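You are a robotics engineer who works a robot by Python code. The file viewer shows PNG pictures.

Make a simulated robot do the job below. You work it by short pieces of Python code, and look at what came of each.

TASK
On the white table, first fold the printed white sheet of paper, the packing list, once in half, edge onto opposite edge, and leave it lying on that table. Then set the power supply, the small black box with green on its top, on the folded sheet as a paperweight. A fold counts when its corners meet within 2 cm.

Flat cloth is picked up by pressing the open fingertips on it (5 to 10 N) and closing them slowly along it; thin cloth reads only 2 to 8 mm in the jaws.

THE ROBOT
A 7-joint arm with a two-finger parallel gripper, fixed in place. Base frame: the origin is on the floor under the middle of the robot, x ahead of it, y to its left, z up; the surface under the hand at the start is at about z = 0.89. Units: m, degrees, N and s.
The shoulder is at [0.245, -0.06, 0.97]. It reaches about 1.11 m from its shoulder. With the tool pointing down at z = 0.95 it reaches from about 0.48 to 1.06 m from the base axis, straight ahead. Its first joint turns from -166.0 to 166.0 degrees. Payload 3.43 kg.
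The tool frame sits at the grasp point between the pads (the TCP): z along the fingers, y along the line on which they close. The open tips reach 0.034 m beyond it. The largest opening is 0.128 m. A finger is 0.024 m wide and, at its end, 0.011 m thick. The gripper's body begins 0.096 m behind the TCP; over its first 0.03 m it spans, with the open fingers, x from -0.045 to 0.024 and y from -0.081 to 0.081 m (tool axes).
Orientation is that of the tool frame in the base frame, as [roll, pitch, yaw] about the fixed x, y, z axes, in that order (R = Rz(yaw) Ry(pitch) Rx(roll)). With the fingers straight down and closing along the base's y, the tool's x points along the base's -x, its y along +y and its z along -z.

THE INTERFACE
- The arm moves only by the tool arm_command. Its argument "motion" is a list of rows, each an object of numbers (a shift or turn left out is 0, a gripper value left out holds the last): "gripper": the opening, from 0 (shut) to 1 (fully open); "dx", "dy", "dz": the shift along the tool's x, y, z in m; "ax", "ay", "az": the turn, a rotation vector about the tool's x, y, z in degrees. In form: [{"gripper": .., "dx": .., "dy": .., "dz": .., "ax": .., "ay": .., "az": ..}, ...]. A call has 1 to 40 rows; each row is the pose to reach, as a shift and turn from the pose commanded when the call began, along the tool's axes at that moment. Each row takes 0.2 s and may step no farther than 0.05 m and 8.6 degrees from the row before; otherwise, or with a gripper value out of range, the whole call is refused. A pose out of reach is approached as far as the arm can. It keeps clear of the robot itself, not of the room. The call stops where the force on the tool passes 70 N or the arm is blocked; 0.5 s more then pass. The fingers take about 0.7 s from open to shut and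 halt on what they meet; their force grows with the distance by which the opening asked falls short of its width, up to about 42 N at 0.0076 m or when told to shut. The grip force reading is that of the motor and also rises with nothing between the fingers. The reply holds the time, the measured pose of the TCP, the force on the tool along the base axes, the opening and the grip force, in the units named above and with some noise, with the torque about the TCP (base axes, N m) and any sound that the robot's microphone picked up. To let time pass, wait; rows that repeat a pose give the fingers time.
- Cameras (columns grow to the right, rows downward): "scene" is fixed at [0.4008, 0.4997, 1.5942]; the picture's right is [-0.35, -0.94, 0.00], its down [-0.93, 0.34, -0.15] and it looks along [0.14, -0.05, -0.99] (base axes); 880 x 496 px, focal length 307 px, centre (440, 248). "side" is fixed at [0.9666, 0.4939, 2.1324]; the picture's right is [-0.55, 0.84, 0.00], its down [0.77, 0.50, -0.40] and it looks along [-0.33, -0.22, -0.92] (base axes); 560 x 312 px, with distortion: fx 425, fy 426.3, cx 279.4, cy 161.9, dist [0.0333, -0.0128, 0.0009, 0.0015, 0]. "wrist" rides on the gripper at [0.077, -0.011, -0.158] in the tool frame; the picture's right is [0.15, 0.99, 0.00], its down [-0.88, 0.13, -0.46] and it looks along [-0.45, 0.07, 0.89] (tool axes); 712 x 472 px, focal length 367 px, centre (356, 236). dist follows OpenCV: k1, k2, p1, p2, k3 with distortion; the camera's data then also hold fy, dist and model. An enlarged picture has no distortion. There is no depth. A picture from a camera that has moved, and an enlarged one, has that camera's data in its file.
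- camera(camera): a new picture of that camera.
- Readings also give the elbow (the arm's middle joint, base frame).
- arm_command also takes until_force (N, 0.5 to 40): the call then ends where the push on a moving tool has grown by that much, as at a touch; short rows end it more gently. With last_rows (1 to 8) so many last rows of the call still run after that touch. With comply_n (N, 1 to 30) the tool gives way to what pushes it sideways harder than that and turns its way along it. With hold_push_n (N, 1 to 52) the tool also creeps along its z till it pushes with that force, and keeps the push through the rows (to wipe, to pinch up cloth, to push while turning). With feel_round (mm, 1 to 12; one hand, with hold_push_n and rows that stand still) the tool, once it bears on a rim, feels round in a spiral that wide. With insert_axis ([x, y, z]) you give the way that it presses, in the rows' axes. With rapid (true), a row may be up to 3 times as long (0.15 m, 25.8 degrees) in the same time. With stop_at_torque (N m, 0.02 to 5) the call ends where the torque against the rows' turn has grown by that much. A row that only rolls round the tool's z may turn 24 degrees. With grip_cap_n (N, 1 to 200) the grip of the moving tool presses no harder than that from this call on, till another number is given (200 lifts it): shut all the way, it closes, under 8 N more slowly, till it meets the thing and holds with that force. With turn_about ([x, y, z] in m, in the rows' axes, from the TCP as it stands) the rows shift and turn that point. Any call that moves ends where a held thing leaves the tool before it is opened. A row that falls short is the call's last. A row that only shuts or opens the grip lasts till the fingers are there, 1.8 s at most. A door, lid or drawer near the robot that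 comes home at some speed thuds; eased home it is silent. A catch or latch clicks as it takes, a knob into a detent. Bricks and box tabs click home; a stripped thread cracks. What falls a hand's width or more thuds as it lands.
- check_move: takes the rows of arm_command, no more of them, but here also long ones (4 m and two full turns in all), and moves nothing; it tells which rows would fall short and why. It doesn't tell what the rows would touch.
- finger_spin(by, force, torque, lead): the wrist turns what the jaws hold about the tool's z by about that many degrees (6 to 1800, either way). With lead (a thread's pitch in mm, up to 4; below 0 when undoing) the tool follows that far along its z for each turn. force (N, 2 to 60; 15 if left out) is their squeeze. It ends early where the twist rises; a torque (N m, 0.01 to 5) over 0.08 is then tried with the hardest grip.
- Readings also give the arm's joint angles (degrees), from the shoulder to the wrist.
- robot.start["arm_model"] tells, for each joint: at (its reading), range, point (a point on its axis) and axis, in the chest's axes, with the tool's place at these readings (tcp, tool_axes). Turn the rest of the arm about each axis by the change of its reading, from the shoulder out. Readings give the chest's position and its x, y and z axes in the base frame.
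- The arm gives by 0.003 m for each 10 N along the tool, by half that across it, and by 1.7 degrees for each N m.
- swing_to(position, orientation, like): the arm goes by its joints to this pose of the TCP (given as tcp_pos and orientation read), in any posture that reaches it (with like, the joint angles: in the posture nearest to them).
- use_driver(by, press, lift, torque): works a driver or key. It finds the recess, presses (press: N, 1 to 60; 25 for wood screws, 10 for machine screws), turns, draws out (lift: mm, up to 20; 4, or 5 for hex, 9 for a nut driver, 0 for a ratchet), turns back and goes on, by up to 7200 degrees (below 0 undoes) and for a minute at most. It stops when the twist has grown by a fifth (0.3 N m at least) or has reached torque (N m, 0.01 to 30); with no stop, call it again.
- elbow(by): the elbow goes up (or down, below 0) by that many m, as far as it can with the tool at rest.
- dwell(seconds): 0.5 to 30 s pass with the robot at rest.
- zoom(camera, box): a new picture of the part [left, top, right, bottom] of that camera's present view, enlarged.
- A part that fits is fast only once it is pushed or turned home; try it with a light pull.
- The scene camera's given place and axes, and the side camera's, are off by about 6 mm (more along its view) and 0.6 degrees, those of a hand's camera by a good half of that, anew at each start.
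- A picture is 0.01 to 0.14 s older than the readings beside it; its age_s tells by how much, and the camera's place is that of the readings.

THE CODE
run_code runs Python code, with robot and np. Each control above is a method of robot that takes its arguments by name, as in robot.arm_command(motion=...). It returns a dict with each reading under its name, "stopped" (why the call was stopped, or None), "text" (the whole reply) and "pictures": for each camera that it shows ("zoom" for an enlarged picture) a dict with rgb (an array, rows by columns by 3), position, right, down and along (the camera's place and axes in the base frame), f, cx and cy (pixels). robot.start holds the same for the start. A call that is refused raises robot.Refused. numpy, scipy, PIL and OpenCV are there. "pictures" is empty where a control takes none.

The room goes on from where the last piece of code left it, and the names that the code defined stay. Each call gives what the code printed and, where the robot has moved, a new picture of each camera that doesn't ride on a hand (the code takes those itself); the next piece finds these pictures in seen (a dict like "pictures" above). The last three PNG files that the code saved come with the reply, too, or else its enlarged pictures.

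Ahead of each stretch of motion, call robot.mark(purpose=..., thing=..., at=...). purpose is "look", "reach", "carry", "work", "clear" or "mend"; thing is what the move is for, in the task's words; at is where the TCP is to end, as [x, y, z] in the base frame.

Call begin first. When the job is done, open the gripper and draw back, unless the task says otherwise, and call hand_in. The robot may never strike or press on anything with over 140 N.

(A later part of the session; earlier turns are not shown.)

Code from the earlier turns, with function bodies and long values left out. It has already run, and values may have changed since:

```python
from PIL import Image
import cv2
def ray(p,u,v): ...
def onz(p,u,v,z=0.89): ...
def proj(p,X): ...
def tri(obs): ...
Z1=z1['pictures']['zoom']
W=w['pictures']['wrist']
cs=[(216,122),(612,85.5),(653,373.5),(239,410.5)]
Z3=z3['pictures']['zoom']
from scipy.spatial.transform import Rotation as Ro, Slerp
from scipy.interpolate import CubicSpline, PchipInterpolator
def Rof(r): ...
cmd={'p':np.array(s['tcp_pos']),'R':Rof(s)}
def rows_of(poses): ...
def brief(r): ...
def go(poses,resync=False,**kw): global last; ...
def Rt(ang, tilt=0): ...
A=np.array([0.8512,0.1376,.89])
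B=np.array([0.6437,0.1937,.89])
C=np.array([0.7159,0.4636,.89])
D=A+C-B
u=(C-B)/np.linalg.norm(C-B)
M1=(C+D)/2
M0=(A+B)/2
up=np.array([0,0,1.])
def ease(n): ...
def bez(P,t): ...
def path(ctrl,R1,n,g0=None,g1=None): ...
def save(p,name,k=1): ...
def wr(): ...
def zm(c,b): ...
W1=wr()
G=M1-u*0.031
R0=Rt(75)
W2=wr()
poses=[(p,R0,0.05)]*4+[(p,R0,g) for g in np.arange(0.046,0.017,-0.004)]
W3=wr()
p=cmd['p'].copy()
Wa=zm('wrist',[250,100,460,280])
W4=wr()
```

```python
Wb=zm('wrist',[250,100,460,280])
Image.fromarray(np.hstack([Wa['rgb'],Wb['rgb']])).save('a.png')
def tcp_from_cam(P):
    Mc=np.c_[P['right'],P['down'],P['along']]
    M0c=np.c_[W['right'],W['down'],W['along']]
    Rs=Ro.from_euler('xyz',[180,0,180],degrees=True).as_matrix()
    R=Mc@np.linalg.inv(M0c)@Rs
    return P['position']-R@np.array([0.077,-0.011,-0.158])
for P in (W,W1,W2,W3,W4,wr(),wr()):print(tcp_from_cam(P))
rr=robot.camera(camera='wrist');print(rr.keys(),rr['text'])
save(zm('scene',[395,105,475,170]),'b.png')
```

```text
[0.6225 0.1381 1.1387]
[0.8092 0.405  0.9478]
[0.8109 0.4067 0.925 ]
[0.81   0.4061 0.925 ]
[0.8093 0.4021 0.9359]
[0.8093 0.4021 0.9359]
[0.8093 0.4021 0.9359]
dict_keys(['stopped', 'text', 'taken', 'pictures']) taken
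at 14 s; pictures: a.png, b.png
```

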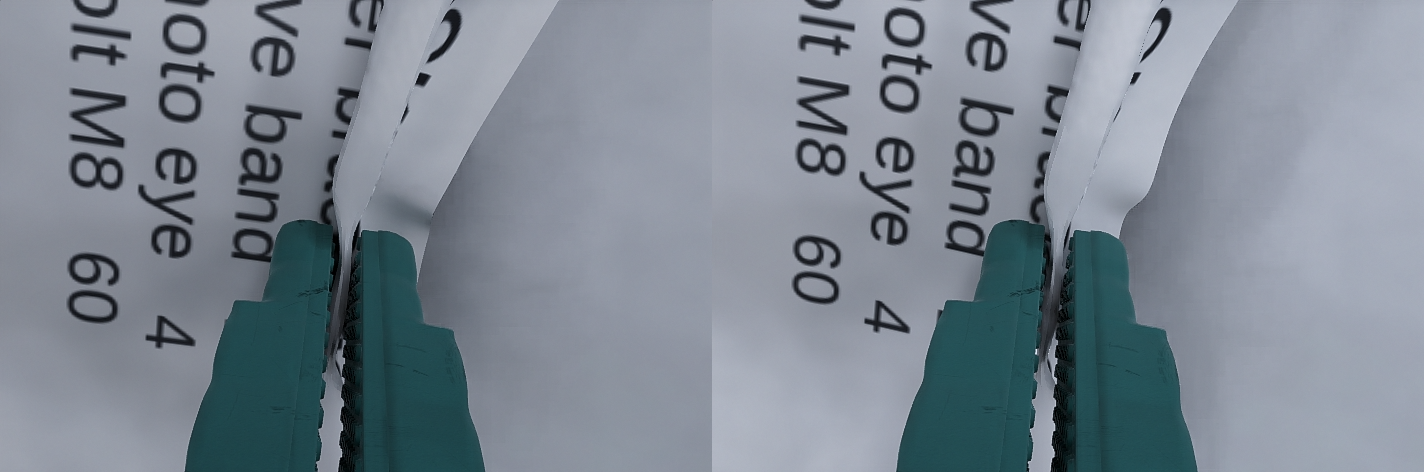

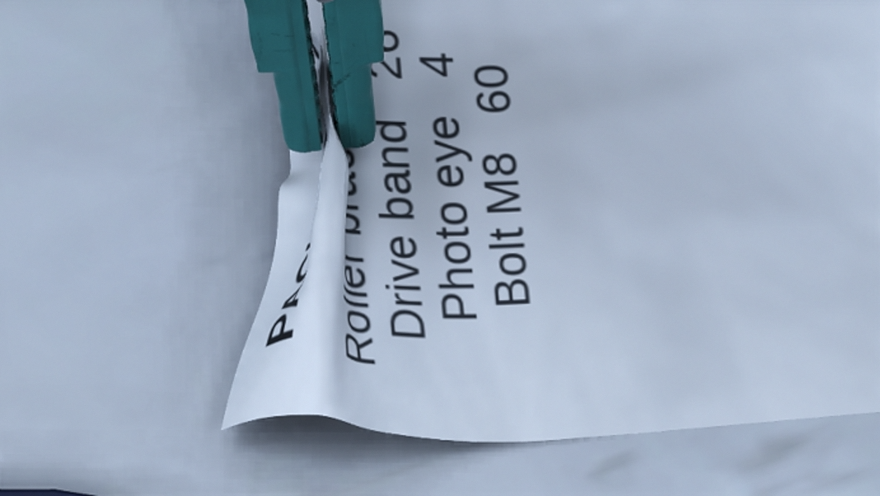

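```python
from scipy.optimize import minimize
cmd['p']=np.array([0.8097,0.4018,0.9365])
def strip(h,tilt,Lg,H=0,L=0.222,n=37,th0=None):
    ds=L/n;Bs=Lg**3;c=np.radians(-90+tilt)   # direction leaving the fingertips, in (s,z)
    def f(th):
        x=np.cumsum(np.cos(th))*ds;z=h+np.cumsum(np.sin(th))*ds
        d=np.diff(np.r_[c,th]);pen=np.minimum(z,0);k=2e4
        E=Bs/(2*ds)*(d@d)+ds*z.sum()+k*ds*(pen@pen)/2-H*x[-1]
        gz=ds+k*ds*pen;Gz=np.cumsum(gz[::-1])[::-1]
        g=Bs/ds*(d-np.r_[d[1:],0])+Gz*np.cos(th)*ds+H*np.sin(th)*ds
        return E*1e3,g*1e3
    if th0 is None:th0=c+(-np.pi-c)*np.minimum(1,np.arange(1,n+1)/(n*0.5))
    o=minimize(f,th0,jac=True,method='L-BFGS-B',options=dict(maxiter=4000,maxfun=8000,ftol=1e-13,gtol=1e-8))
    th=o.x;x=np.r_[0,np.cumsum(np.cos(th))*ds];z=h+np.r_[0,np.cumsum(np.sin(th))*ds]
    N=-(2e4*ds*np.minimum(z,0)).sum()
    return x-x[-1],z,N,th
for Lg in (0.03,0.045,0.06,0.075):
    print('Lg',Lg)
    for h,tl in [(0.04,0),(0.07,5),(0.10,20),(0.10,40),(0.08,55),(0.06,60),(0.04,60),(0.02,60),(0.04,70),(0.04,45),(0.04,0)]:
        x,z,N,th=strip(h,tl,Lg)
        x2,z2,N2,_=strip(h,tl,Lg,H=0.35*N,th0=th)
        x3,z3,N3,_=strip(h,tl,Lg,H=-0.3*N,th0=th)
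        print('  h %.2f tilt %d  s0 %.3f  smin %.3f smax %.3f N %.3f N2 %.3f'%(h,tl,x[0],x2[0],x3[0],N,N2))
```

```text
Lg 0.03
  h 0.04 tilt 0  s0 0.200  smin 0.189 smax 0.204 N 0.190 N2 0.262
  h 0.07 tilt 5  s0 0.174  smin -0.189 smax 0.186 N 0.156 N2 0.116
  h 0.10 tilt 20  s0 0.141  smin -0.169 smax 0.161 N 0.125 N2 0.088
  h 0.10 tilt 40  s0 0.135  smin -0.172 smax 0.156 N 0.125 N2 0.086
  h 0.08 tilt 55  s0 0.147  smin -0.188 smax 0.168 N 0.146 N2 0.100
  h 0.06 tilt 60  s0 0.163  smin -0.201 smax 0.181 N 0.172 N2 0.116
  h 0.04 tilt 60  s0 0.183  smin -0.211 smax 0.194 N 0.213 N2 0.134
  h 0.02 tilt 60  s0 0.203  smin -0.170 smax 0.207 N 0.326 N2 0.209
  h 0.04 tilt 70  s0 0.178  smin -0.212 smax 0.191 N 0.215 N2 0.131
  h 0.04 tilt 45  s0 0.188  smin -0.210 smax 0.197 N 0.208 N2 0.138
  h 0.04 tilt 0  s0 0.200  smin 0.189 smax 0.204 N 0.190 N2 0.262
Lg 0.045
  h 0.04 tilt 0  s0 0.201  smin 0.198 smax 0.204 N 0.213 N2 0.264
  h 0.07 tilt 5  s0 0.179  smin 0.168 smax 0.185 N 0.162 N2 0.218
  h 0.10 tilt 20  s0 0.147  smin 0.112 smax 0.159 N 0.129 N2 0.186
  h 0.10 tilt 40  s0 0.136  smin -0.178 smax 0.151 N 0.131 N2 0.082
  h 0.08 tilt 55  s0 0.145  smin -0.193 smax 0.160 N 0.162 N2 0.091
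  h 0.06 tilt 60  s0 0.161  smin -0.205 smax 0.173 N 0.208 N2 0.104
  h 0.04 tilt 60  s0 0.182  smin -0.213 smax 0.189 N 0.295 N2 0.120
  h 0.02 tilt 60  s0 -0.045  smin -0.218 smax 0.204 N 0.221 N2 0.166
  h 0.04 tilt 70  s0 0.176  smin -0.214 smax 0.185 N 0.307 N2 0.113
  h 0.04 tilt 45  s0 0.188  smin 0.176 smax 0.193 N 0.274 N2 0.400
  h 0.04 tilt 0  s0 0.201  smin 0.198 smax 0.204 N 0.213 N2 0.264
Lg 0.06
  h 0.04 tilt 0  s0 0.202  smin 0.200 smax 0.203 N 0.259 N2 0.314
  h 0.07 tilt 5  s0 0.182  smin 0.177 smax 0.185 N 0.179 N2 0.228
  h 0.10 tilt 20  s0 0.151  smin 0.137 smax 0.158 N 0.141 N2 0.191
  h 0.10 tilt 40  s0 0.137  smin 0.114 smax 0.148 N 0.150 N2 0.211
  h 0.08 tilt 55  s0 0.144  smin -0.197 smax 0.155 N 0.200 N2 0.079
  h 0.06 tilt 60  s0 0.160  smin -0.207 smax 0.169 N 0.281 N2 0.088
  h 0.04 tilt 60  s0 0.181  smin -0.214 smax 0.186 N 0.453 N2 0.102
  h 0.02 tilt 60  s0 -0.218  smin -0.219 smax -0.218 N 0.188 N2 0.174
  h 0.04 tilt 70  s0 0.175  smin -0.215 smax 0.183 N 0.486 N2 0.090
  h 0.04 tilt 45  s0 0.188  smin 0.182 smax 0.192 N 0.401 N2 0.555
  h 0.04 tilt 0  s0 0.202  smin 0.200 smax 0.203 N 0.259 N2 0.314
Lg 0.075
  h 0.04 tilt 0  s0 0.202  smin 0.201 smax 0.203 N 0.336 N2 0.403
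  h 0.07 tilt 5  s0 0.183  smin 0.180 smax 0.185 N 0.209 N2 0.260
  h 0.10 tilt 20  s0 0.153  smin 0.145 smax 0.158 N 0.162 N2 0.213
  h 0.10 tilt 40  s0 0.137  smin 0.123 smax 0.146 N 0.182 N2 0.251
  h 0.08 tilt 55  s0 0.143  smin 0.122 smax 0.152 N 0.265 N2 0.389
  h 0.06 tilt 60  s0 0.159  smin 0.134 smax 0.167 N 0.403 N2 0.631
  h 0.04 tilt 60  s0 0.180  smin 0.167 smax 0.185 N 0.704 N2 1.068
  h 0.02 tilt 60  s0 -0.219  smin -0.219 smax -0.219 N 0.199 N2 0.186
  h 0.04 tilt 70  s0 0.174  smin -0.216 smax 0.181 N 0.769 N2 0.064
  h 0.04 tilt 45  s0 0.188  smin 0.183 smax 0.191 N 0.606 N2 0.825
  h 0.04 tilt 0  s0 0.202  smin 0.201 smax 0.203 N 0.336 N2 0.403
at 14 s; pictures: none, as the robot has not moved
```

```python
v=np.array([u[1],-u[0],0])
ZS=zm('scene',[385,50,545,190]);ZE=zm('scene',[395,105,475,170])
Bs_=onz(ZS,629,378)
def onplane(P,uv,X0,n=v):
    o,d=ray(P,*uv);return o+d*((X0-o)@n)/(d@n)
for uv in [(221,430),(260,419),(305,414),(335,418),(370,429),(420,437),(480,441),(540,440),(600,436),(700,428),(870,413)]:
    X=onplane(ZE,uv,Bs_);print(uv,round((X-Bs_)@u,4),round(X[2]-.89,4))
def strip2(sx,h,tilt,Lg,L=0.222,n=30,th0=None):
    ds=L/n;Bs=Lg**3;c=np.radians(-90+tilt);k=2e4;kx=2e3
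    def f(th):
        x=np.cumsum(np.cos(th))*ds;z=h+np.cumsum(np.sin(th))*ds
        d=np.diff(np.r_[c,th]);pen=np.minimum(z,0);e=x[-1]+sx
        E=Bs/(2*ds)*(d@d)+ds*z.sum()+k*ds*(pen@pen)/2+kx*e*e/2
        gz=ds+k*ds*pen;Gz=np.cumsum(gz[::-1])[::-1]
        g=Bs/ds*(d-np.r_[d[1:],0])+Gz*np.cos(th)*ds-kx*e*np.sin(th)*ds
        return E*1e3,g*1e3
    if th0 is None:th0=c+(-np.pi-c)*np.minimum(1,np.arange(1,n+1)/(n*0.5))
    o=minimize(f,th0,jac=True,method='BFGS',options=dict(maxiter=3000,gtol=1e-6))
    th=o.x;x=sx+np.r_[0,np.cumsum(np.cos(th))*ds];z=h+np.r_[0,np.cumsum(np.sin(th))*ds]
    N=-(k*ds*np.minimum(z,0)).sum();H=-kx*x[-1]
    return x,z,H,N,th
for Lg in (0.03,0.045,0.06,0.075):
    x,z,N,th=strip(0.011,-60,Lg);print(Lg,np.interp([0.12,0.14,0.16,0.18,0.2],x[::-1],z[::-1]))
for Lg in (0.04,0.06):
  for te in (15,40):
    print('Lg',Lg,'tilt',te)
    for h in (0.15,0.12,0.09,0.06,0.04,0.02):
        th=None;out=[]
        for sx in (0.18,0.16,0.14,0.12,0.10,0.08,0.06,0.04):
            if np.hypot(sx,h)>0.2:out.append('   -- ');continue
            x,z,H,N,th=strip2(sx,h,te,Lg,th0=th);out.append('%6.2f'%(H/max(N,1e-3)))
        print('  h',h,' '.join(out))
```

```text
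(221, 430) 0.2698 0.029
(260, 419) 0.2574 0.0341
(305, 414) 0.2437 0.0348
(335, 418) 0.2349 0.0303
(370, 429) 0.2247 0.0204
(420, 437) 0.2094 0.0115
(480, 441) 0.1906 0.0047
(540, 440) 0.1715 0.0015
(600, 436) 0.1524 0.0005
(700, 428) 0.1204 -0.0002
(870, 413) 0.066 -0.0002
0.03 [-0.0001 -0.     -0.0001 -0.      0.0026]
0.045 [-0.     -0.0001 -0.0001  0.0002  0.0032]
0.06 [-0.     -0.0001 -0.0002  0.0003  0.0034]
0.075 [-0.0001 -0.0001 -0.0002  0.0004  0.0035]
Lg 0.04 tilt 15
  h 0.15    --     --     --   -0.60  -0.00   0.18   0.26   0.29
  h 0.12    --   -2.03  -0.23   0.10   0.20   0.24   0.25   0.25
  h 0.09    --   -0.07   0.17   0.22   0.22   0.21   0.19   0.18
  h 0.06   0.08   0.26   0.23   0.19   0.15   0.12   0.10   0.09
  h 0.04   0.34   0.25   0.15   0.08   0.05   0.03   0.02   0.02
  h 0.02   0.20   0.05  -0.02  -0.07  -0.09  -0.09  -0.07  -0.07
Lg 0.04 tilt 40
  h 0.15    --     --     --   -1.15  -0.18   0.11   0.22   0.28
  h 0.12    --   -4.25  -0.55  -0.03   0.14   0.21   0.24   0.25
  h 0.09    --   -0.34   0.06   0.17   0.20   0.20   0.20   0.19
  h 0.06  -0.24   0.16   0.20   0.17   0.15   0.13   0.12   0.11
  h 0.04   0.22   0.20   0.14   0.09   0.06   0.05   0.04   0.05
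  h 0.02   0.29   0.18   0.12   0.02   0.00   0.01   0.01   0.02
Lg 0.06 tilt 15
  h 0.15    --     --     --   -0.32   0.19   0.34   0.38   0.38
  h 0.12    --   -2.79  -0.10   0.27   0.35   0.35   0.33   0.30
  h 0.09    --    0.08   0.36   0.36   0.32   0.27   0.23   0.20
  h 0.06   0.27   0.36   0.31   0.29   0.28   0.28   0.28   0.30
  h 0.04   0.31   0.25   0.23   0.21   0.20   0.19   0.18   0.18
  h 0.02   0.15   0.13   0.12   0.11   0.11   0.10   0.09   0.08
Lg 0.06 tilt 40
  h 0.15    --     --     --   -1.39  -0.19   0.17   0.30   0.35
  h 0.12    --  -29.92  -1.03  -0.02   0.22   0.29   0.30   0.30
  h 0.09    --   -0.67   0.13   0.27   0.27   0.25   0.23   0.21
  h 0.06  -0.50   0.28   0.29   0.23   0.17   0.13   0.10   0.08
  h 0.04   0.34   0.29   0.18   0.10   0.04   0.01  -0.01  -0.03
  h 0.02   0.21   0.20   0.19   0.17   0.13   0.07   0.08   0.10
at 14 s; pictures: 037_zoom.png, 038_zoom.png
```

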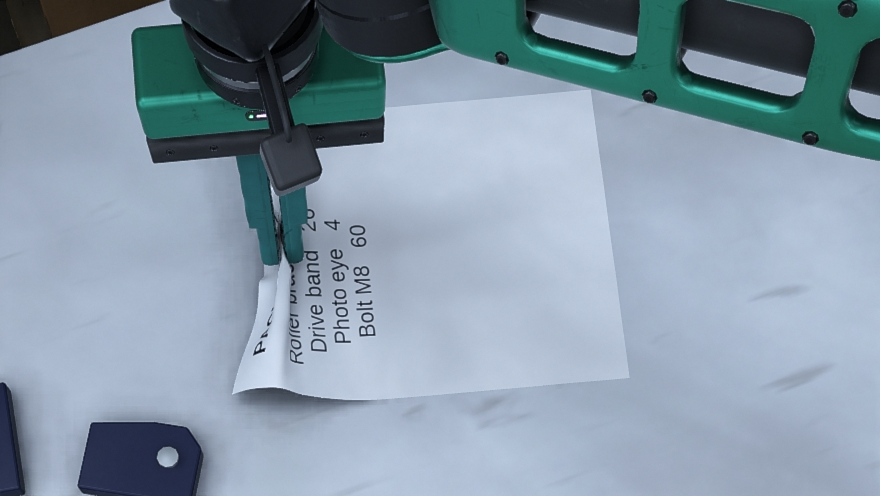

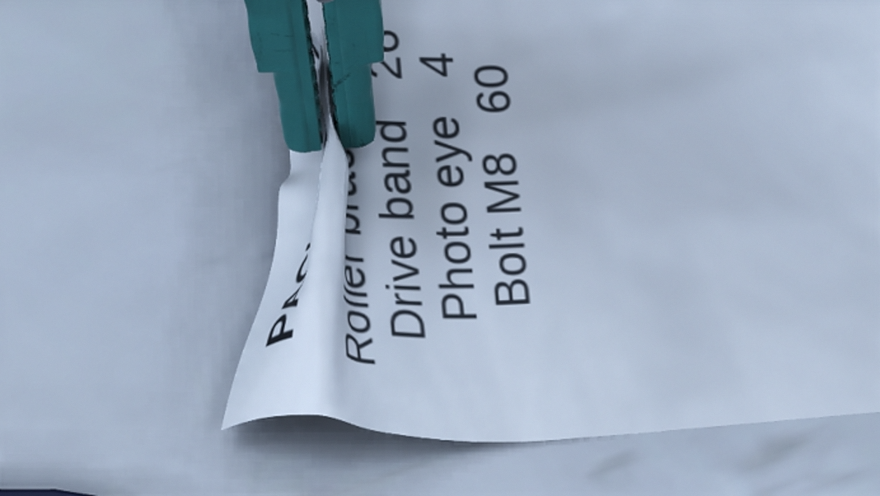

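```python
ZT=0.8915
O=M0+0.0213*u;O[2]=ZT
lat=(cmd['p']-O)@v;print('lat',lat,'s',(cmd['p']-O)@u)
def tp(sx,h,tl,g=None,la=0,ang=75):
    R=Rt(ang,tl);return (O+u*sx+v*la+up*h-R.apply([0,0,0.034]),R,g)
def spl(keys,n):
    keys=np.array(keys,float);f=PchipInterpolator(np.linspace(0,1,len(keys)),keys)
    t=np.linspace(0,1,n+1)[1:];t=0.5*t+0.5*(0.5-0.5*np.cos(np.pi*t))
    return f(t)
K=spl([(0.223,0.011,0),(0.203,0.048,13),(0.177,0.072,31),(0.15,0.068,48),(0.125,0.05,57)],20)
poses=[tp(*k) for k in K]
print(robot.check_move(motion=rows_of(poses))['text'])
robot.mark(purpose='work',thing='packing list',at=tp(0.057,0.015,58)[0].tolist())
r=go(poses)
W5=wr();save(W5,'a.png',1.5)
ZS=zm('scene',[385,50,545,190]);save(ZS,'b.png')
ZD=zm('side',[180,180,360,312]);save(ZD,'c.png',2)
```

```text
lat -0.0008903499619726412 s 0.22291525807562726
every row is in reach
{'time_s': 18.3, 'tcp_pos': [0.7766, 0.2808, 0.9601], 'orientation': [123.2, -0.1, 164.7], 'force': [-0.3, 0.7, 0.6], 'ft_torque': [0.0, 0.03, -0.04], 'opening': 0.0047, 'grasp_force': 0.8, 'joint angles': [8.2, 23.9, 22.3, 119.5, -40.7, 5.3, 41.4], 'stopped': None}
["joints allow a turn about the tool's z of: [130.0, -210.0]"]
at 18 s; pictures: scene, side, a.png, b.png, c.png
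```

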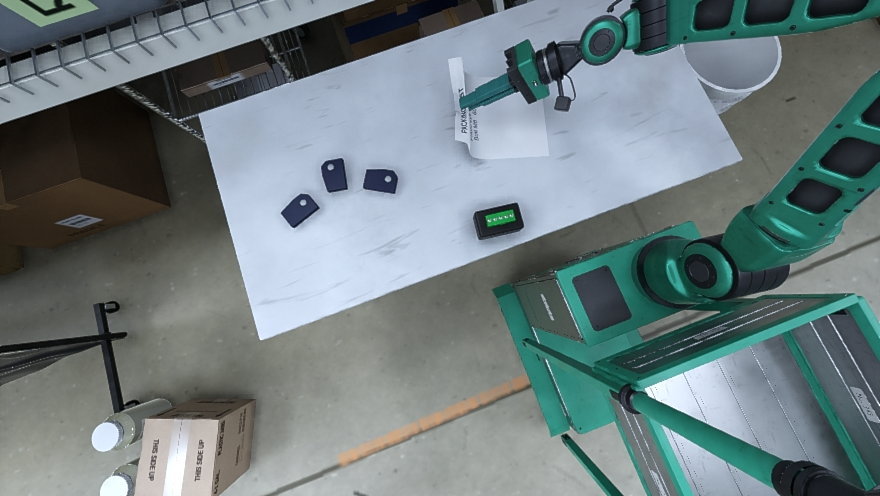

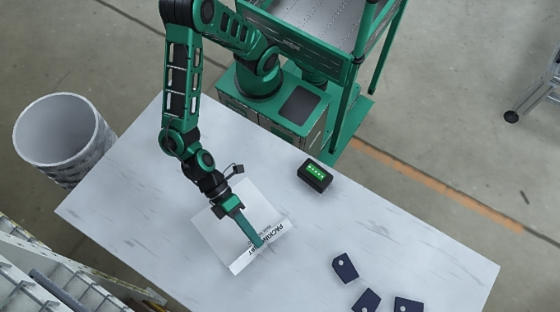

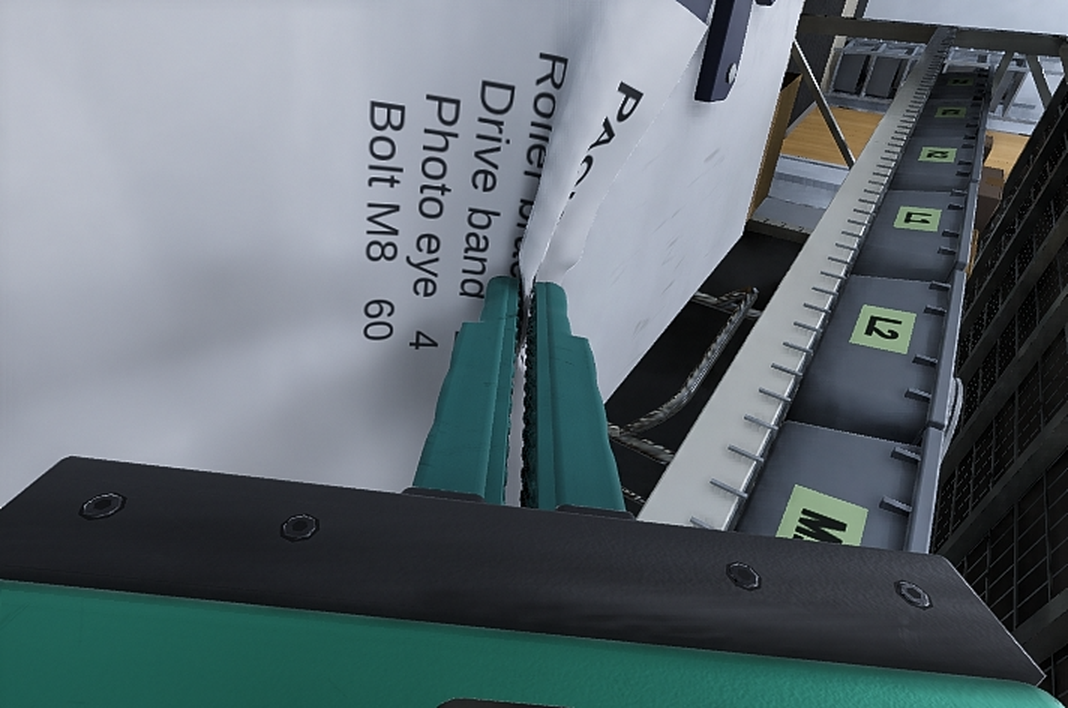

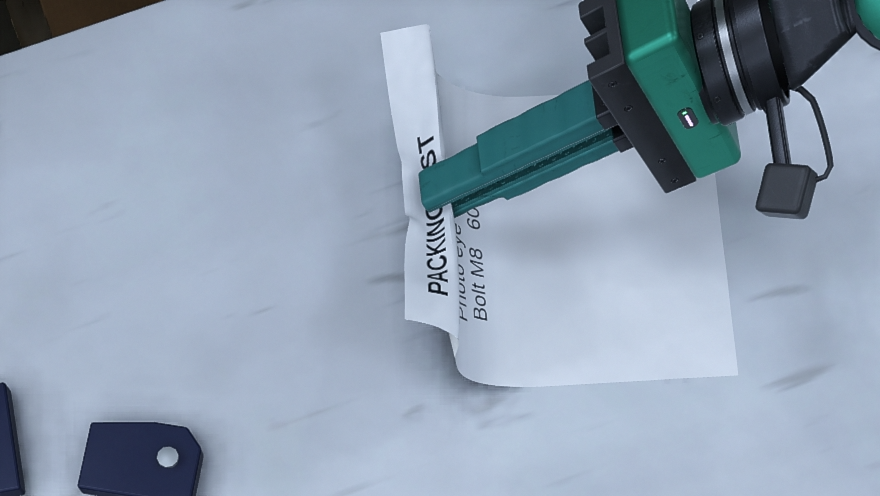

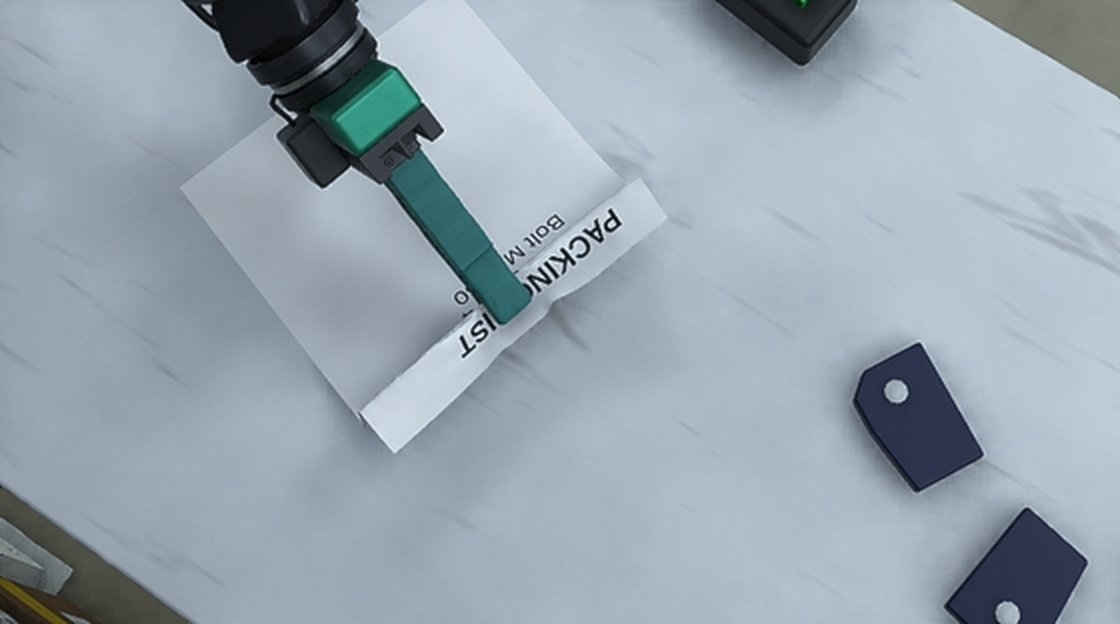

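```python
from scipy.optimize import least_squares
# refine the fixed cameras on the sheet's starting corners
T0={k:np.r_[(X+0.0053*u)[:2],0.891] for k,X in zip('ABCD',(A,B,C,D))}
def corr(P,x):
    Q=dict(P);R=Ro.from_rotvec(x[3:]);Q['position']=P['position']+x[:3]
    for k in('right','down','along'):Q[k]=R.apply(P[k])
    return Q
def fit(P,obs,sig):
    def res(x):
        Q=corr(P,x);return np.r_[np.concatenate([(proj(Q,X)-np.array(uv))/sig for X,uv in obs]),x[:2]/0.006,x[2]/0.012,x[3:]/0.01]
    o=least_squares(res,np.zeros(6),x_scale=0.01);print(o.x,o.fun);return o.x
xs=fit(Z1,[(T0['D'],cs[0]),(T0['A'],cs[1]),(T0['B'],cs[2]),(T0['C'],cs[3])],1.0)
xd=fit(Z3,[(T0['A'],(256/2,335/2)),(T0['B'],(471/2,157/2)),(T0['C'],(714/2,421/2)),(T0['D'],(497/2,624/2))],0.7)
def zs(b):return corr(zm('scene',b),xs)
def zd(b):return corr(zm('side',b),xd)
def loc(X):d=X-O;return np.array([d@u,d@v,d[2]])
E1=zs([440,115,520,165]);save(E1,'a.png',1.3)
E2=zs([435,50,515,100]);save(E2,'b.png',1.3)
E3=zd([205,245,265,280]);save(E3,'c.png',2)
print(loc(onz(corr(ZS,xs),737.5,375.5,.891)),loc(onz(corr(ZD,xd),181/2,187/2,.891)))
```

```text
[ 0.0035 -0.0004 -0.0115  0.0063 -0.0028 -0.0002] [ 0.0222 -0.4032  0.1063  0.557  -0.2034 -0.5797  0.0647  0.3778  0.5805
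 -0.0641 -0.9554  0.6269 -0.2842 -0.0248]
[ 0.0013  0.0004  0.0004  0.0021 -0.0051  0.0022] [ 0.0425 -0.0208 -0.3191  0.1571  0.4138  0.0842 -0.1607 -0.1691  0.2211
  0.0609  0.0296  0.2099 -0.5075  0.2229]
[-0.072  -0.1149 -0.0005] [-0.0802  0.1003 -0.0005]
at 18 s; pictures: a.png, b.png, c.png
```

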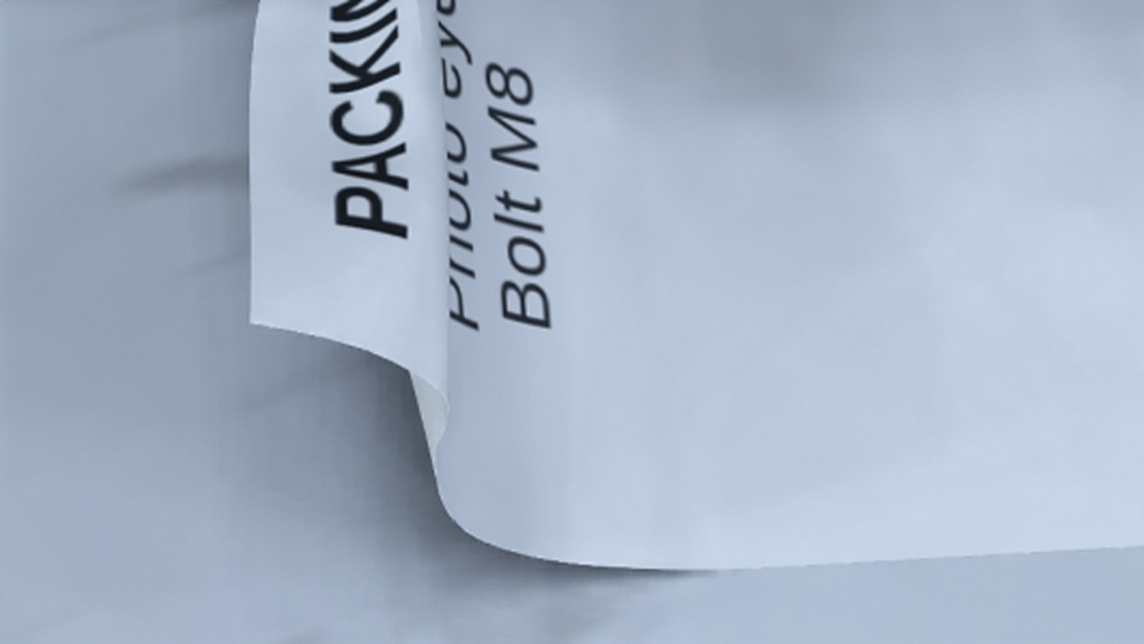

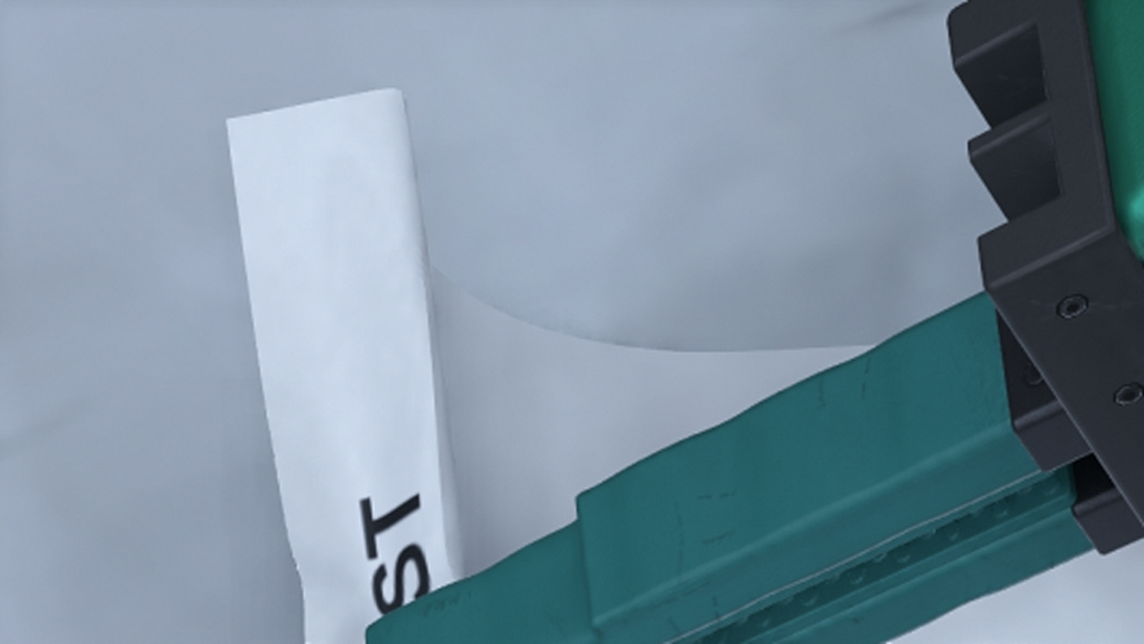

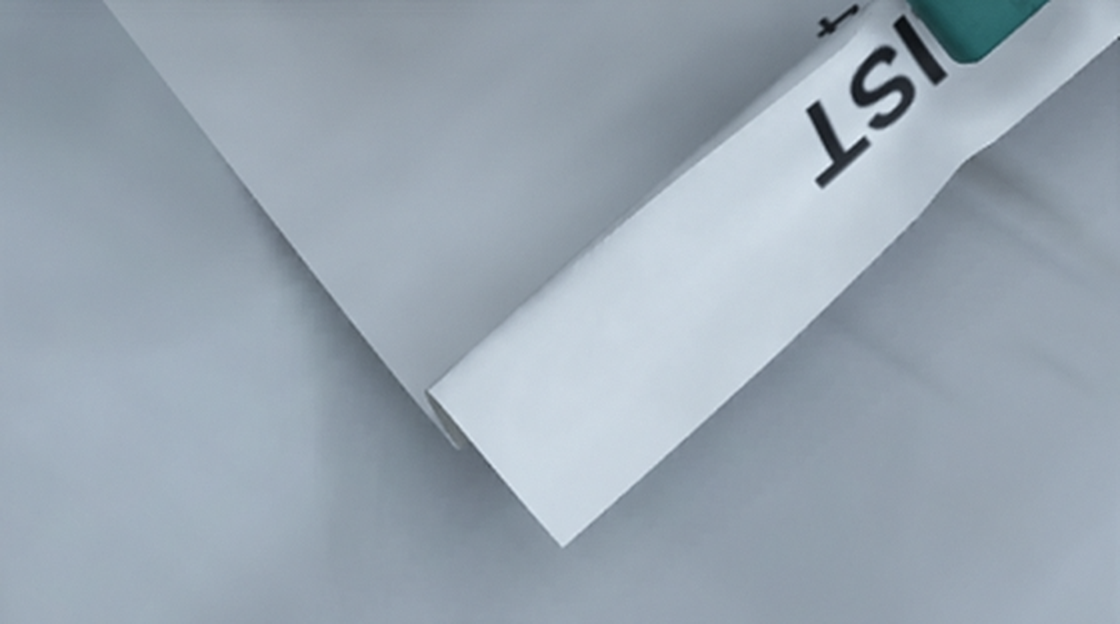

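```python
Bn=O-0.072*u-0.1149*v
a=np.radians(2.2);vn=v*np.cos(a)-u*np.sin(a)
prof=[]
for uv in [(251,323),(330,336),(409,370),(446,400),(437,445),(437,480),(450,518),(480,540),(530,556),(600,566),(660,569),(720,569),(850,563),(1140,546)]:
    X=loc(onplane(E1,np.array(uv)/1.3,Bn,vn));prof.append(X);print(uv,X)
X,e=tri([(E2,227/1.3,119/1.3),(E3,562/2,547/2)]);print('D',loc(X),e)
X,e=tri([(E1,251/1.3,323/1.3),(corr(ZD,xd),668/2,216/2)]);print('C',loc(X),e)
for Lg in (0.03,0.045,0.06,0.08):
    for te in (-30,-10,10):
        x,z,H,N,th=strip2(0.201,0.05,te,Lg,L=0.226)
        print(Lg,te,round(H/N,2),np.interp(np.array([0.04,0.06,0.08,0.10,0.11])+0.076,x[::-1],z[::-1]))
```

```text
(251, 323) [ 0.156  -0.1061  0.1007]
(330, 336) [ 0.143  -0.1066  0.0951]
(409, 370) [ 0.1293 -0.1072  0.0823]
(446, 400) [ 0.1222 -0.1074  0.0713]
(437, 445) [ 0.1223 -0.1074  0.0553]
(437, 480) [ 0.1212 -0.1075  0.0422]
(450, 518) [ 0.1175 -0.1076  0.0271]
(480, 540) [ 0.1112 -0.1079  0.0175]
(530, 556) [ 0.1014 -0.1082  0.0098]
(600, 566) [ 0.0878 -0.1088  0.0039]
(660, 569) [ 0.0764 -0.1092  0.0012]
(720, 569) [ 0.0651 -0.1096 -0.0002]
(850, 563) [ 0.041  -0.1106 -0.0007]
(1140, 546) [-0.0125 -0.1126 -0.0003]
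D [0.1485 0.1058 0.0701] [np.float64(0.00023707183057108228), np.float64(0.00023707183057120117)]
C [ 0.1541 -0.0986  0.0866] [np.float64(0.0005462315532586046), np.float64(0.0005462315532585505)]
0.03 -30 0.04 [-0.0001 -0.0001  0.001   0.0099  0.0207]
0.03 -10 -0.11 [-0.0001 -0.0001  0.0016  0.0104  0.0196]
0.03 10 -0.3 [-0.0001  0.      0.0026  0.0113  0.0193]
0.045 -30 0.4 [-0.0001 -0.0003  0.0011  0.01    0.0206]
0.045 -10 0.07 [-0.0001 -0.0001  0.002   0.0105  0.0193]
0.045 10 -0.44 [-0.0001  0.0003  0.0034  0.0115  0.0189]
0.06 -30 0.75 [-0.0002 -0.0005  0.001   0.0101  0.0209]
0.06 -10 0.3 [-0.0002 -0.0002  0.0021  0.0106  0.0192]
0.06 10 -0.63 [-0.0001  0.0005  0.0037  0.0116  0.0187]
0.08 -30 1.09 [-0.0004 -0.0008  0.001   0.0105  0.0214]
0.08 -10 0.55 [-0.0004 -0.0003  0.0021  0.0107  0.0194]
0.08 10 -0.93 [-0.0002  0.0006  0.0038  0.0116  0.0185]
at 18 s; pictures: none, as the robot has not moved
```

```python
def solve(sx,h,te,Lg,th0,xe=None,H=0,L=0.226):
    n=len(th0);ds=L/n;Bs=Lg**3;c=np.radians(-90+te);k=2e4;kx=0 if xe is None else 5e2
    def f(th):
        x=np.cumsum(np.cos(th))*ds;z=h+np.cumsum(np.sin(th))*ds
        d=np.diff(np.r_[c,th]);pen=np.minimum(z,0);e=x[-1]+sx-(xe or 0)
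        lim=H/kx if kx else 0
        Ef=kx*e*e/2 if abs(e)<lim else H*(abs(e)-lim/2)
        F=np.clip(kx*e,-H,H)
        E=Bs/(2*ds)*(d@d)+ds*z.sum()+k*ds*(pen@pen)/2+Ef
        gz=ds+k*ds*pen;Gz=np.cumsum(gz[::-1])[::-1]
        g=Bs/ds*(d-np.r_[d[1:],0])+Gz*np.cos(th)*ds-F*np.sin(th)*ds
        return E*1e2,g*1e2
    th=minimize(f,th0,jac=True,method='BFGS',options=dict(maxiter=2000,gtol=1e-6)).x
    x=sx+np.r_[0,np.cumsum(np.cos(th))*ds];z=h+np.r_[0,np.cumsum(np.sin(th))*ds]
    return x,z,-(k*ds*np.minimum(z,0)).sum(),th
def sim(K,Lg,mu,off=73):
    x,z,H,N,th=strip2(0.201,0.05,57-off,Lg,L=0.226,n=24);xe=-0.076;out=[]
    for sx,h,tl in K:
        for _ in range(2):x,z,N,th=solve(sx,h,tl-off,Lg,th,xe,mu*N+1e-9)
        e=x[-1]-xe;lim=mu*N/5e2
        if abs(e)>lim:xe=x[-1]-np.sign(e)*lim
        out.append((x,z))
    return out
K1=spl([(0.125,0.05,57),(0.125,0.12,63),(0.122,0.19,74),(0.115,0.238,84)],16)
K2=spl([(0.115,0.238,84),(0.09,0.212,80),(0.06,0.18,58),(0.055,0.135,25),(0.07,0.08,-3),(0.09,0.035,-8),(0.1,0.01,0)],36)
rows=[]
for mu in (0.2,0.45):
    row=[]
    for Lg in (0.04,0.06,0.08):
        o=sim(np.vstack([K1,K2]),Lg,mu);im=np.full((330,440,3),255,np.uint8)
        for i,(x,z) in enumerate(o):
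            if i%3==0:cv2.polylines(im,[np.c_[(x+0.1)*1200,320-z*1200].astype(np.int32)],False,(0,0,255) if i<16 else (255,0,0),1,cv2.LINE_AA)
        print(mu,Lg,[round(x[-1],3) for x,z in o[15::4]]);row.append(im)
    rows.append(np.hstack(row))
Image.fromarray(np.vstack(rows)).save('a.png')
print(robot.check_move(motion=rows_of([tp(*k) for k in np.vstack([K1,K2])[1::2]]+[tp(0.1,0.01,-15),tp(0.06,0.03,-30)]))['text'])
```

```text
0.2 0.04 [np.float64(0.118), np.float64(0.107), np.float64(0.112), np.float64(0.121), np.float64(0.124), np.float64(0.134), np.float64(0.134), np.float64(0.134), np.float64(0.134), np.float64(0.134)]
0.2 0.06 [np.float64(0.121), np.float64(0.111), np.float64(0.119), np.float64(0.139), np.float64(0.139), np.float64(0.146), np.float64(0.147), np.float64(0.147), np.float64(0.147), np.float64(0.147)]
0.2 0.08 [np.float64(0.126), np.float64(0.115), np.float64(0.115), np.float64(0.115), np.float64(0.115), np.float64(0.139), np.float64(0.146), np.float64(0.146), np.float64(0.146), np.float64(0.09)]
0.45 0.04 [np.float64(0.118), np.float64(0.107), np.float64(0.107), np.float64(0.107), np.float64(0.107), np.float64(0.107), np.float64(0.107), np.float64(0.107), np.float64(0.107), np.float64(0.107)]
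0.45 0.06 [np.float64(0.121), np.float64(0.111), np.float64(0.111), np.float64(0.111), np.float64(0.111), np.float64(0.111), np.float64(0.111), np.float64(0.111), np.float64(0.11), np.float64(0.11)]
0.45 0.08 [np.float64(0.126), np.float64(0.115), np.float64(0.115), np.float64(0.115), np.float64(0.115), np.float64(0.115), np.float64(0.115), np.float64(0.115), np.float64(0.115), np.float64(0.115)]
every row is in reach
at 18 s; pictures: scene, side, a.png
```

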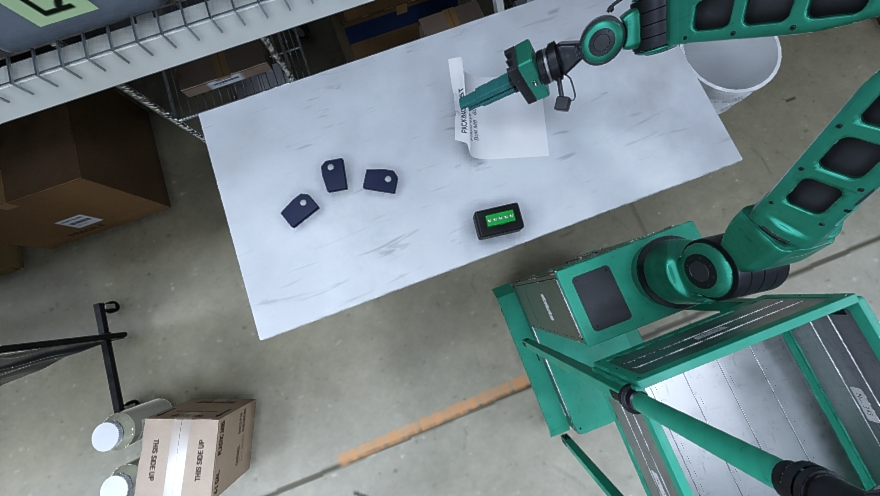

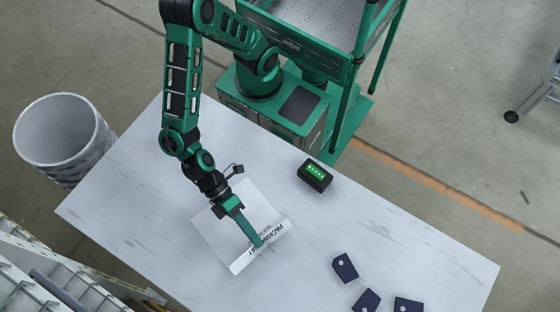

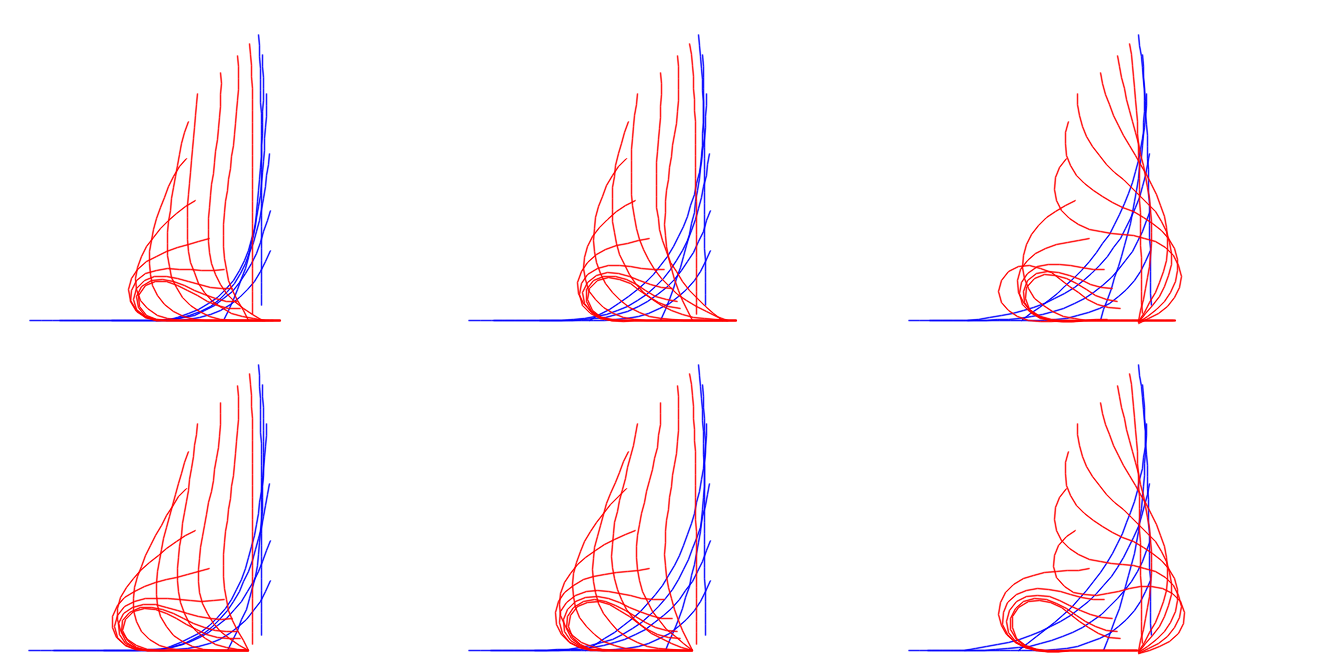

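```python
K1=spl([(0.125,0.05,57),(0.127,0.12,63),(0.128,0.19,73),(0.128,0.24,82)],16)
robot.mark(purpose='work',thing='packing list',at=tp(*K1[-1])[0].tolist())
r=go([tp(*k) for k in K1]);print(r['elbow'])
W6=wr();save(W6,'a.png',1.5)
ZS=zs([385,0,585,190]);save(ZS,'b.png',1.3)
ZD=zd([180,180,360,312]);save(ZD,'c.png',2)
```

```text
{'time_s': 22.0, 'tcp_pos': [0.7768, 0.2774, 1.1364], 'orientation': [98.1, 0.0, 165.0], 'force': [-0.1, 0.5, 0.3], 'ft_torque': [-0.06, 0.01, -0.06], 'opening': 0.0047, 'grasp_force': 0.5, 'joint angles': [18.4, 19.2, 26.0, 117.0, -63.5, -3.6, 45.5], 'stopped': None}
["joints allow a turn about the tool's z of: [130.0, -220.0]"]
[0.4252, -0.0982, 1.3866]
at 23 s; pictures: scene, side, a.png, b.png, c.png
```

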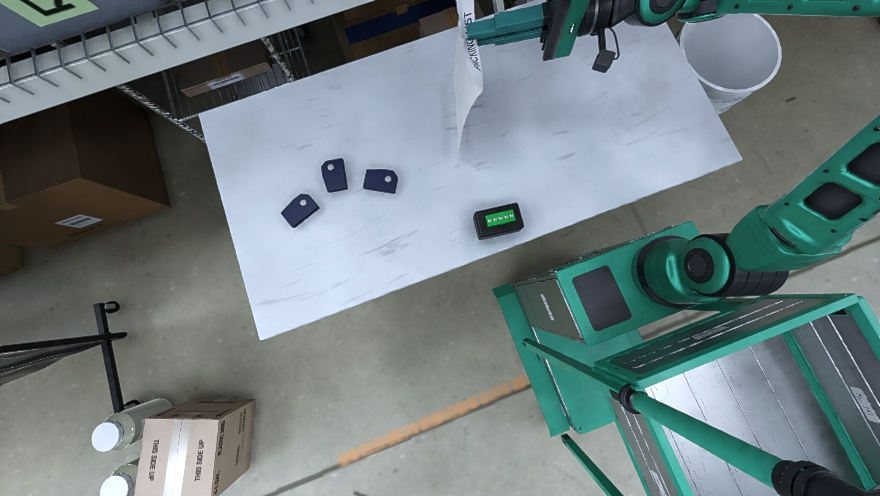

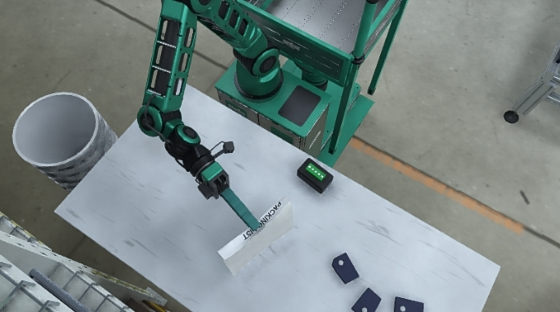

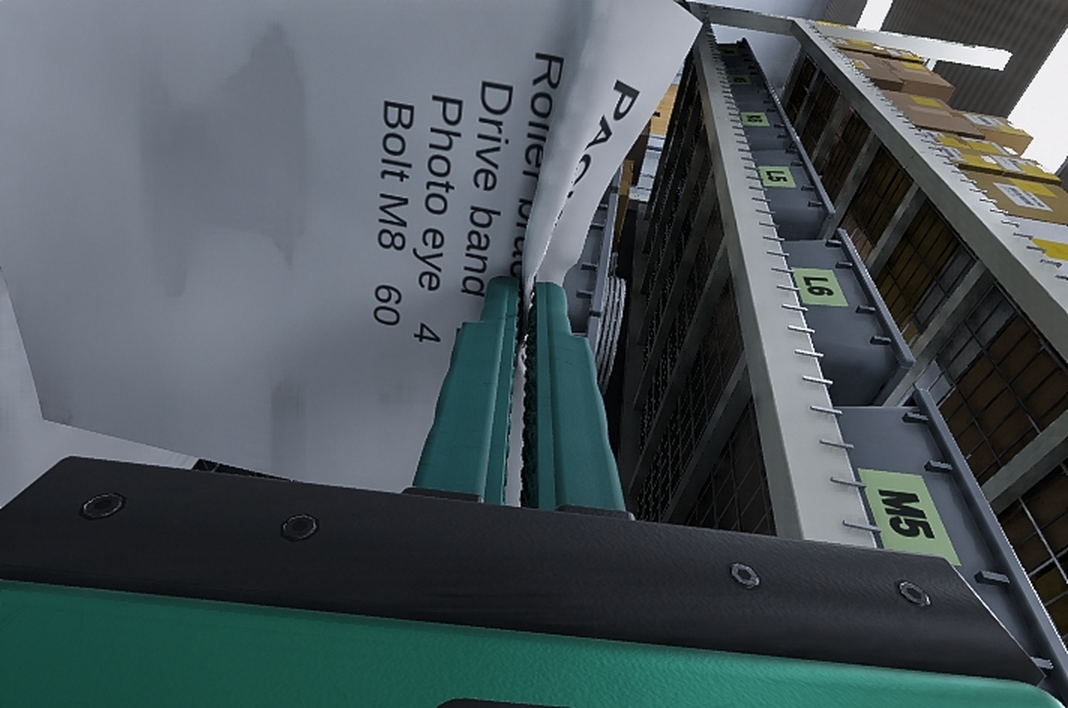

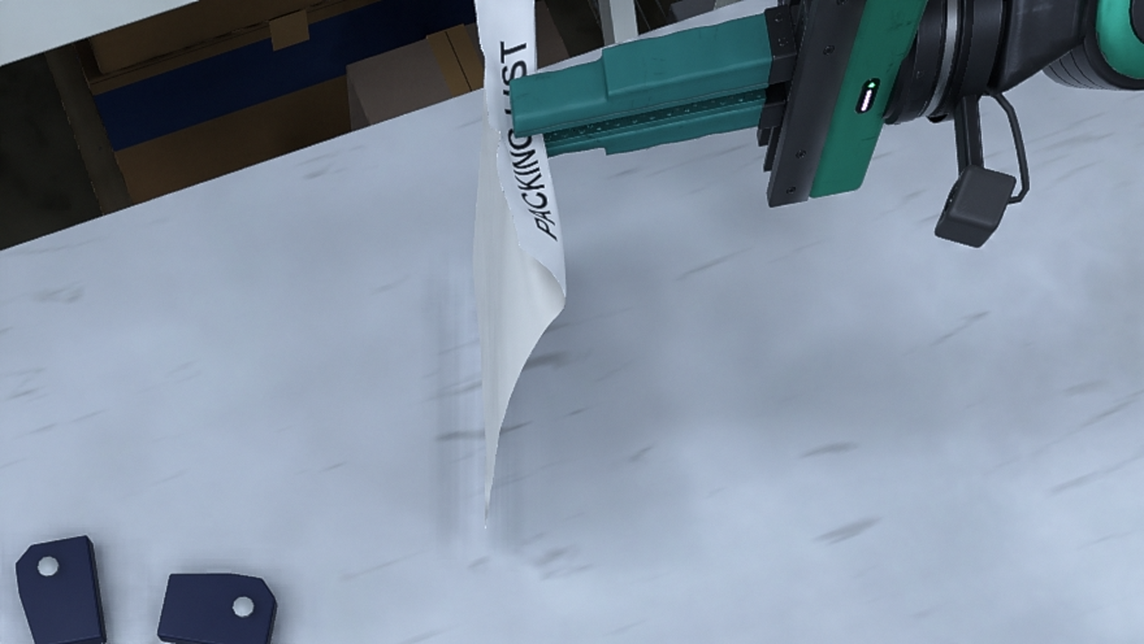

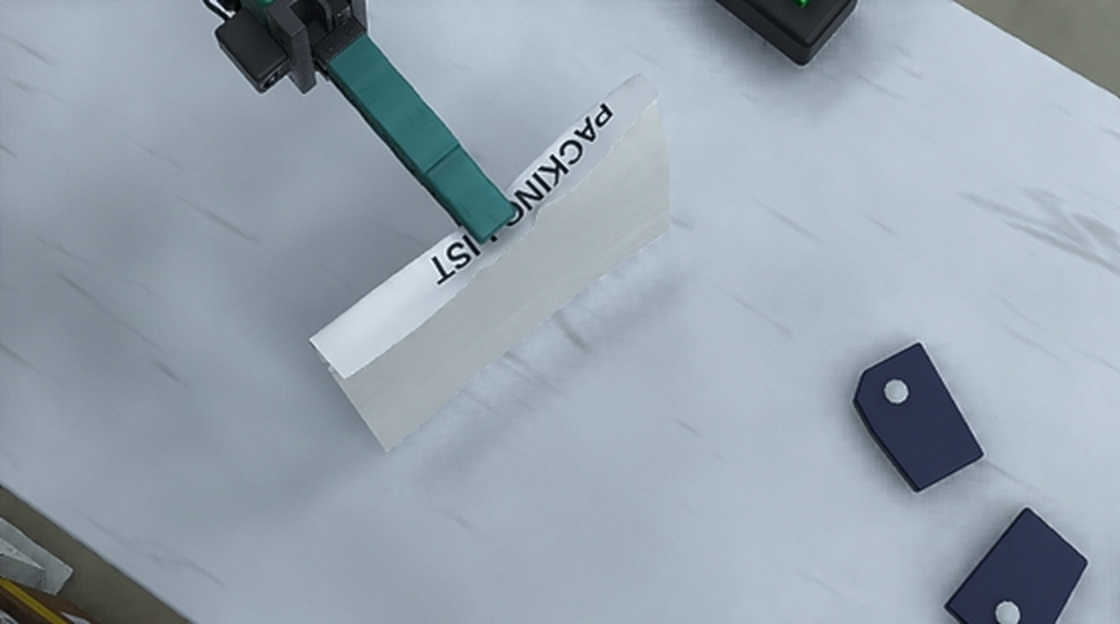

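```python
def wc(P):
    Q=dict(P);Q['position']=P['position']+0.004*P['right']-0.001*P['down'];return Q
X,e=tri([(ZS,486/1.3,528/1.3),(ZD,670/2,232/2)]);print('B',loc(X),e)
X,e=tri([(wc(W6),42/1.5,419/1.5),(ZD,386/2,452/2)]);print('A',loc(X),e)
def sim2(K,Lg,mu,off=73):
    th=np.full(24,-np.pi/2);N=0;xe=0.14;out=[]
    for sx,h,tl in K:
        for _ in range(3):x,z,N,th=solve(sx,h,tl-off,Lg,th,xe,mu*N+1e-9)
        e=x[-1]-xe;lim=mu*N/5e2
        if abs(e)>lim:xe=x[-1]-np.sign(e)*lim
        out.append((x,z))
    return out
def show(K,offs=(68,)):
    rows=[]
    for off in offs:
      for mu in (0.15,0.3,0.5):
        row=[]
        for Lg in (0.045,0.065,0.09):
            o=sim2(K,Lg,mu,off);im=np.full((330,440,3),255,np.uint8)
            for i,(x,z) in enumerate(o):
                if i%3==2:cv2.polylines(im,[np.c_[(x+0.1)*1200,320-z*1200].astype(np.int32)],False,(255,0,0),1,cv2.LINE_AA)
            print(off,mu,Lg,np.array([x[-1] for x,z in o[::4]]));row.append(im)
        rows.append(np.hstack(row))
    Image.fromarray(np.vstack(rows)).save('a.png')
K2=spl([(0.128,0.24,82),(0.118,0.218,79),(0.092,0.197,62),(0.075,0.165,40),(0.075,0.12,14),(0.09,0.07,-5)],33)
show(K2)
```

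```text
B [ 0.1463 -0.1049  0.0228] [np.float64(0.004359315192168432), np.float64(0.00435931519216845)]
A [0.1335 0.1083 0.0088] [np.float64(0.0004560547976280979), np.float64(0.00045605479762805725)]
68 0.15 0.045 [0.132  0.1283 0.146  0.1519 0.1519 0.1566 0.1715 0.1901 0.1987]
68 0.15 0.065 [0.1367 0.1328 0.1626 0.1685 0.1685 0.1685 0.1753 0.1932 0.2047]
68 0.15 0.09 [0.1452 0.1407 0.1753 0.1797 0.1797 0.1797 0.1798 0.1934 0.2062]
68 0.3 0.045 [0.132  0.1283 0.1283 0.1283 0.1283 0.1284 0.1284 0.1284 0.1284]
68 0.3 0.065 [0.1367 0.1328 0.1328 0.1328 0.1413 0.1456 0.1457 0.1457 0.1457]
68 0.3 0.09 [0.1452 0.1407 0.1385 0.1385 0.1386 0.1387 0.1387 0.1387 0.1386]
68 0.5 0.045 [0.132  0.1283 0.1283 0.1282 0.1282 0.1282 0.1282 0.1283 0.1283]
68 0.5 0.065 [0.1367 0.1328 0.1328 0.1328 0.1328 0.1329 0.1329 0.1329 0.1328]
68 0.5 0.09 [0.1452 0.1407 0.1385 0.1385 0.1386 0.1387 0.1387 0.1387 0.1386]
at 23 s; pictures: a.png
```

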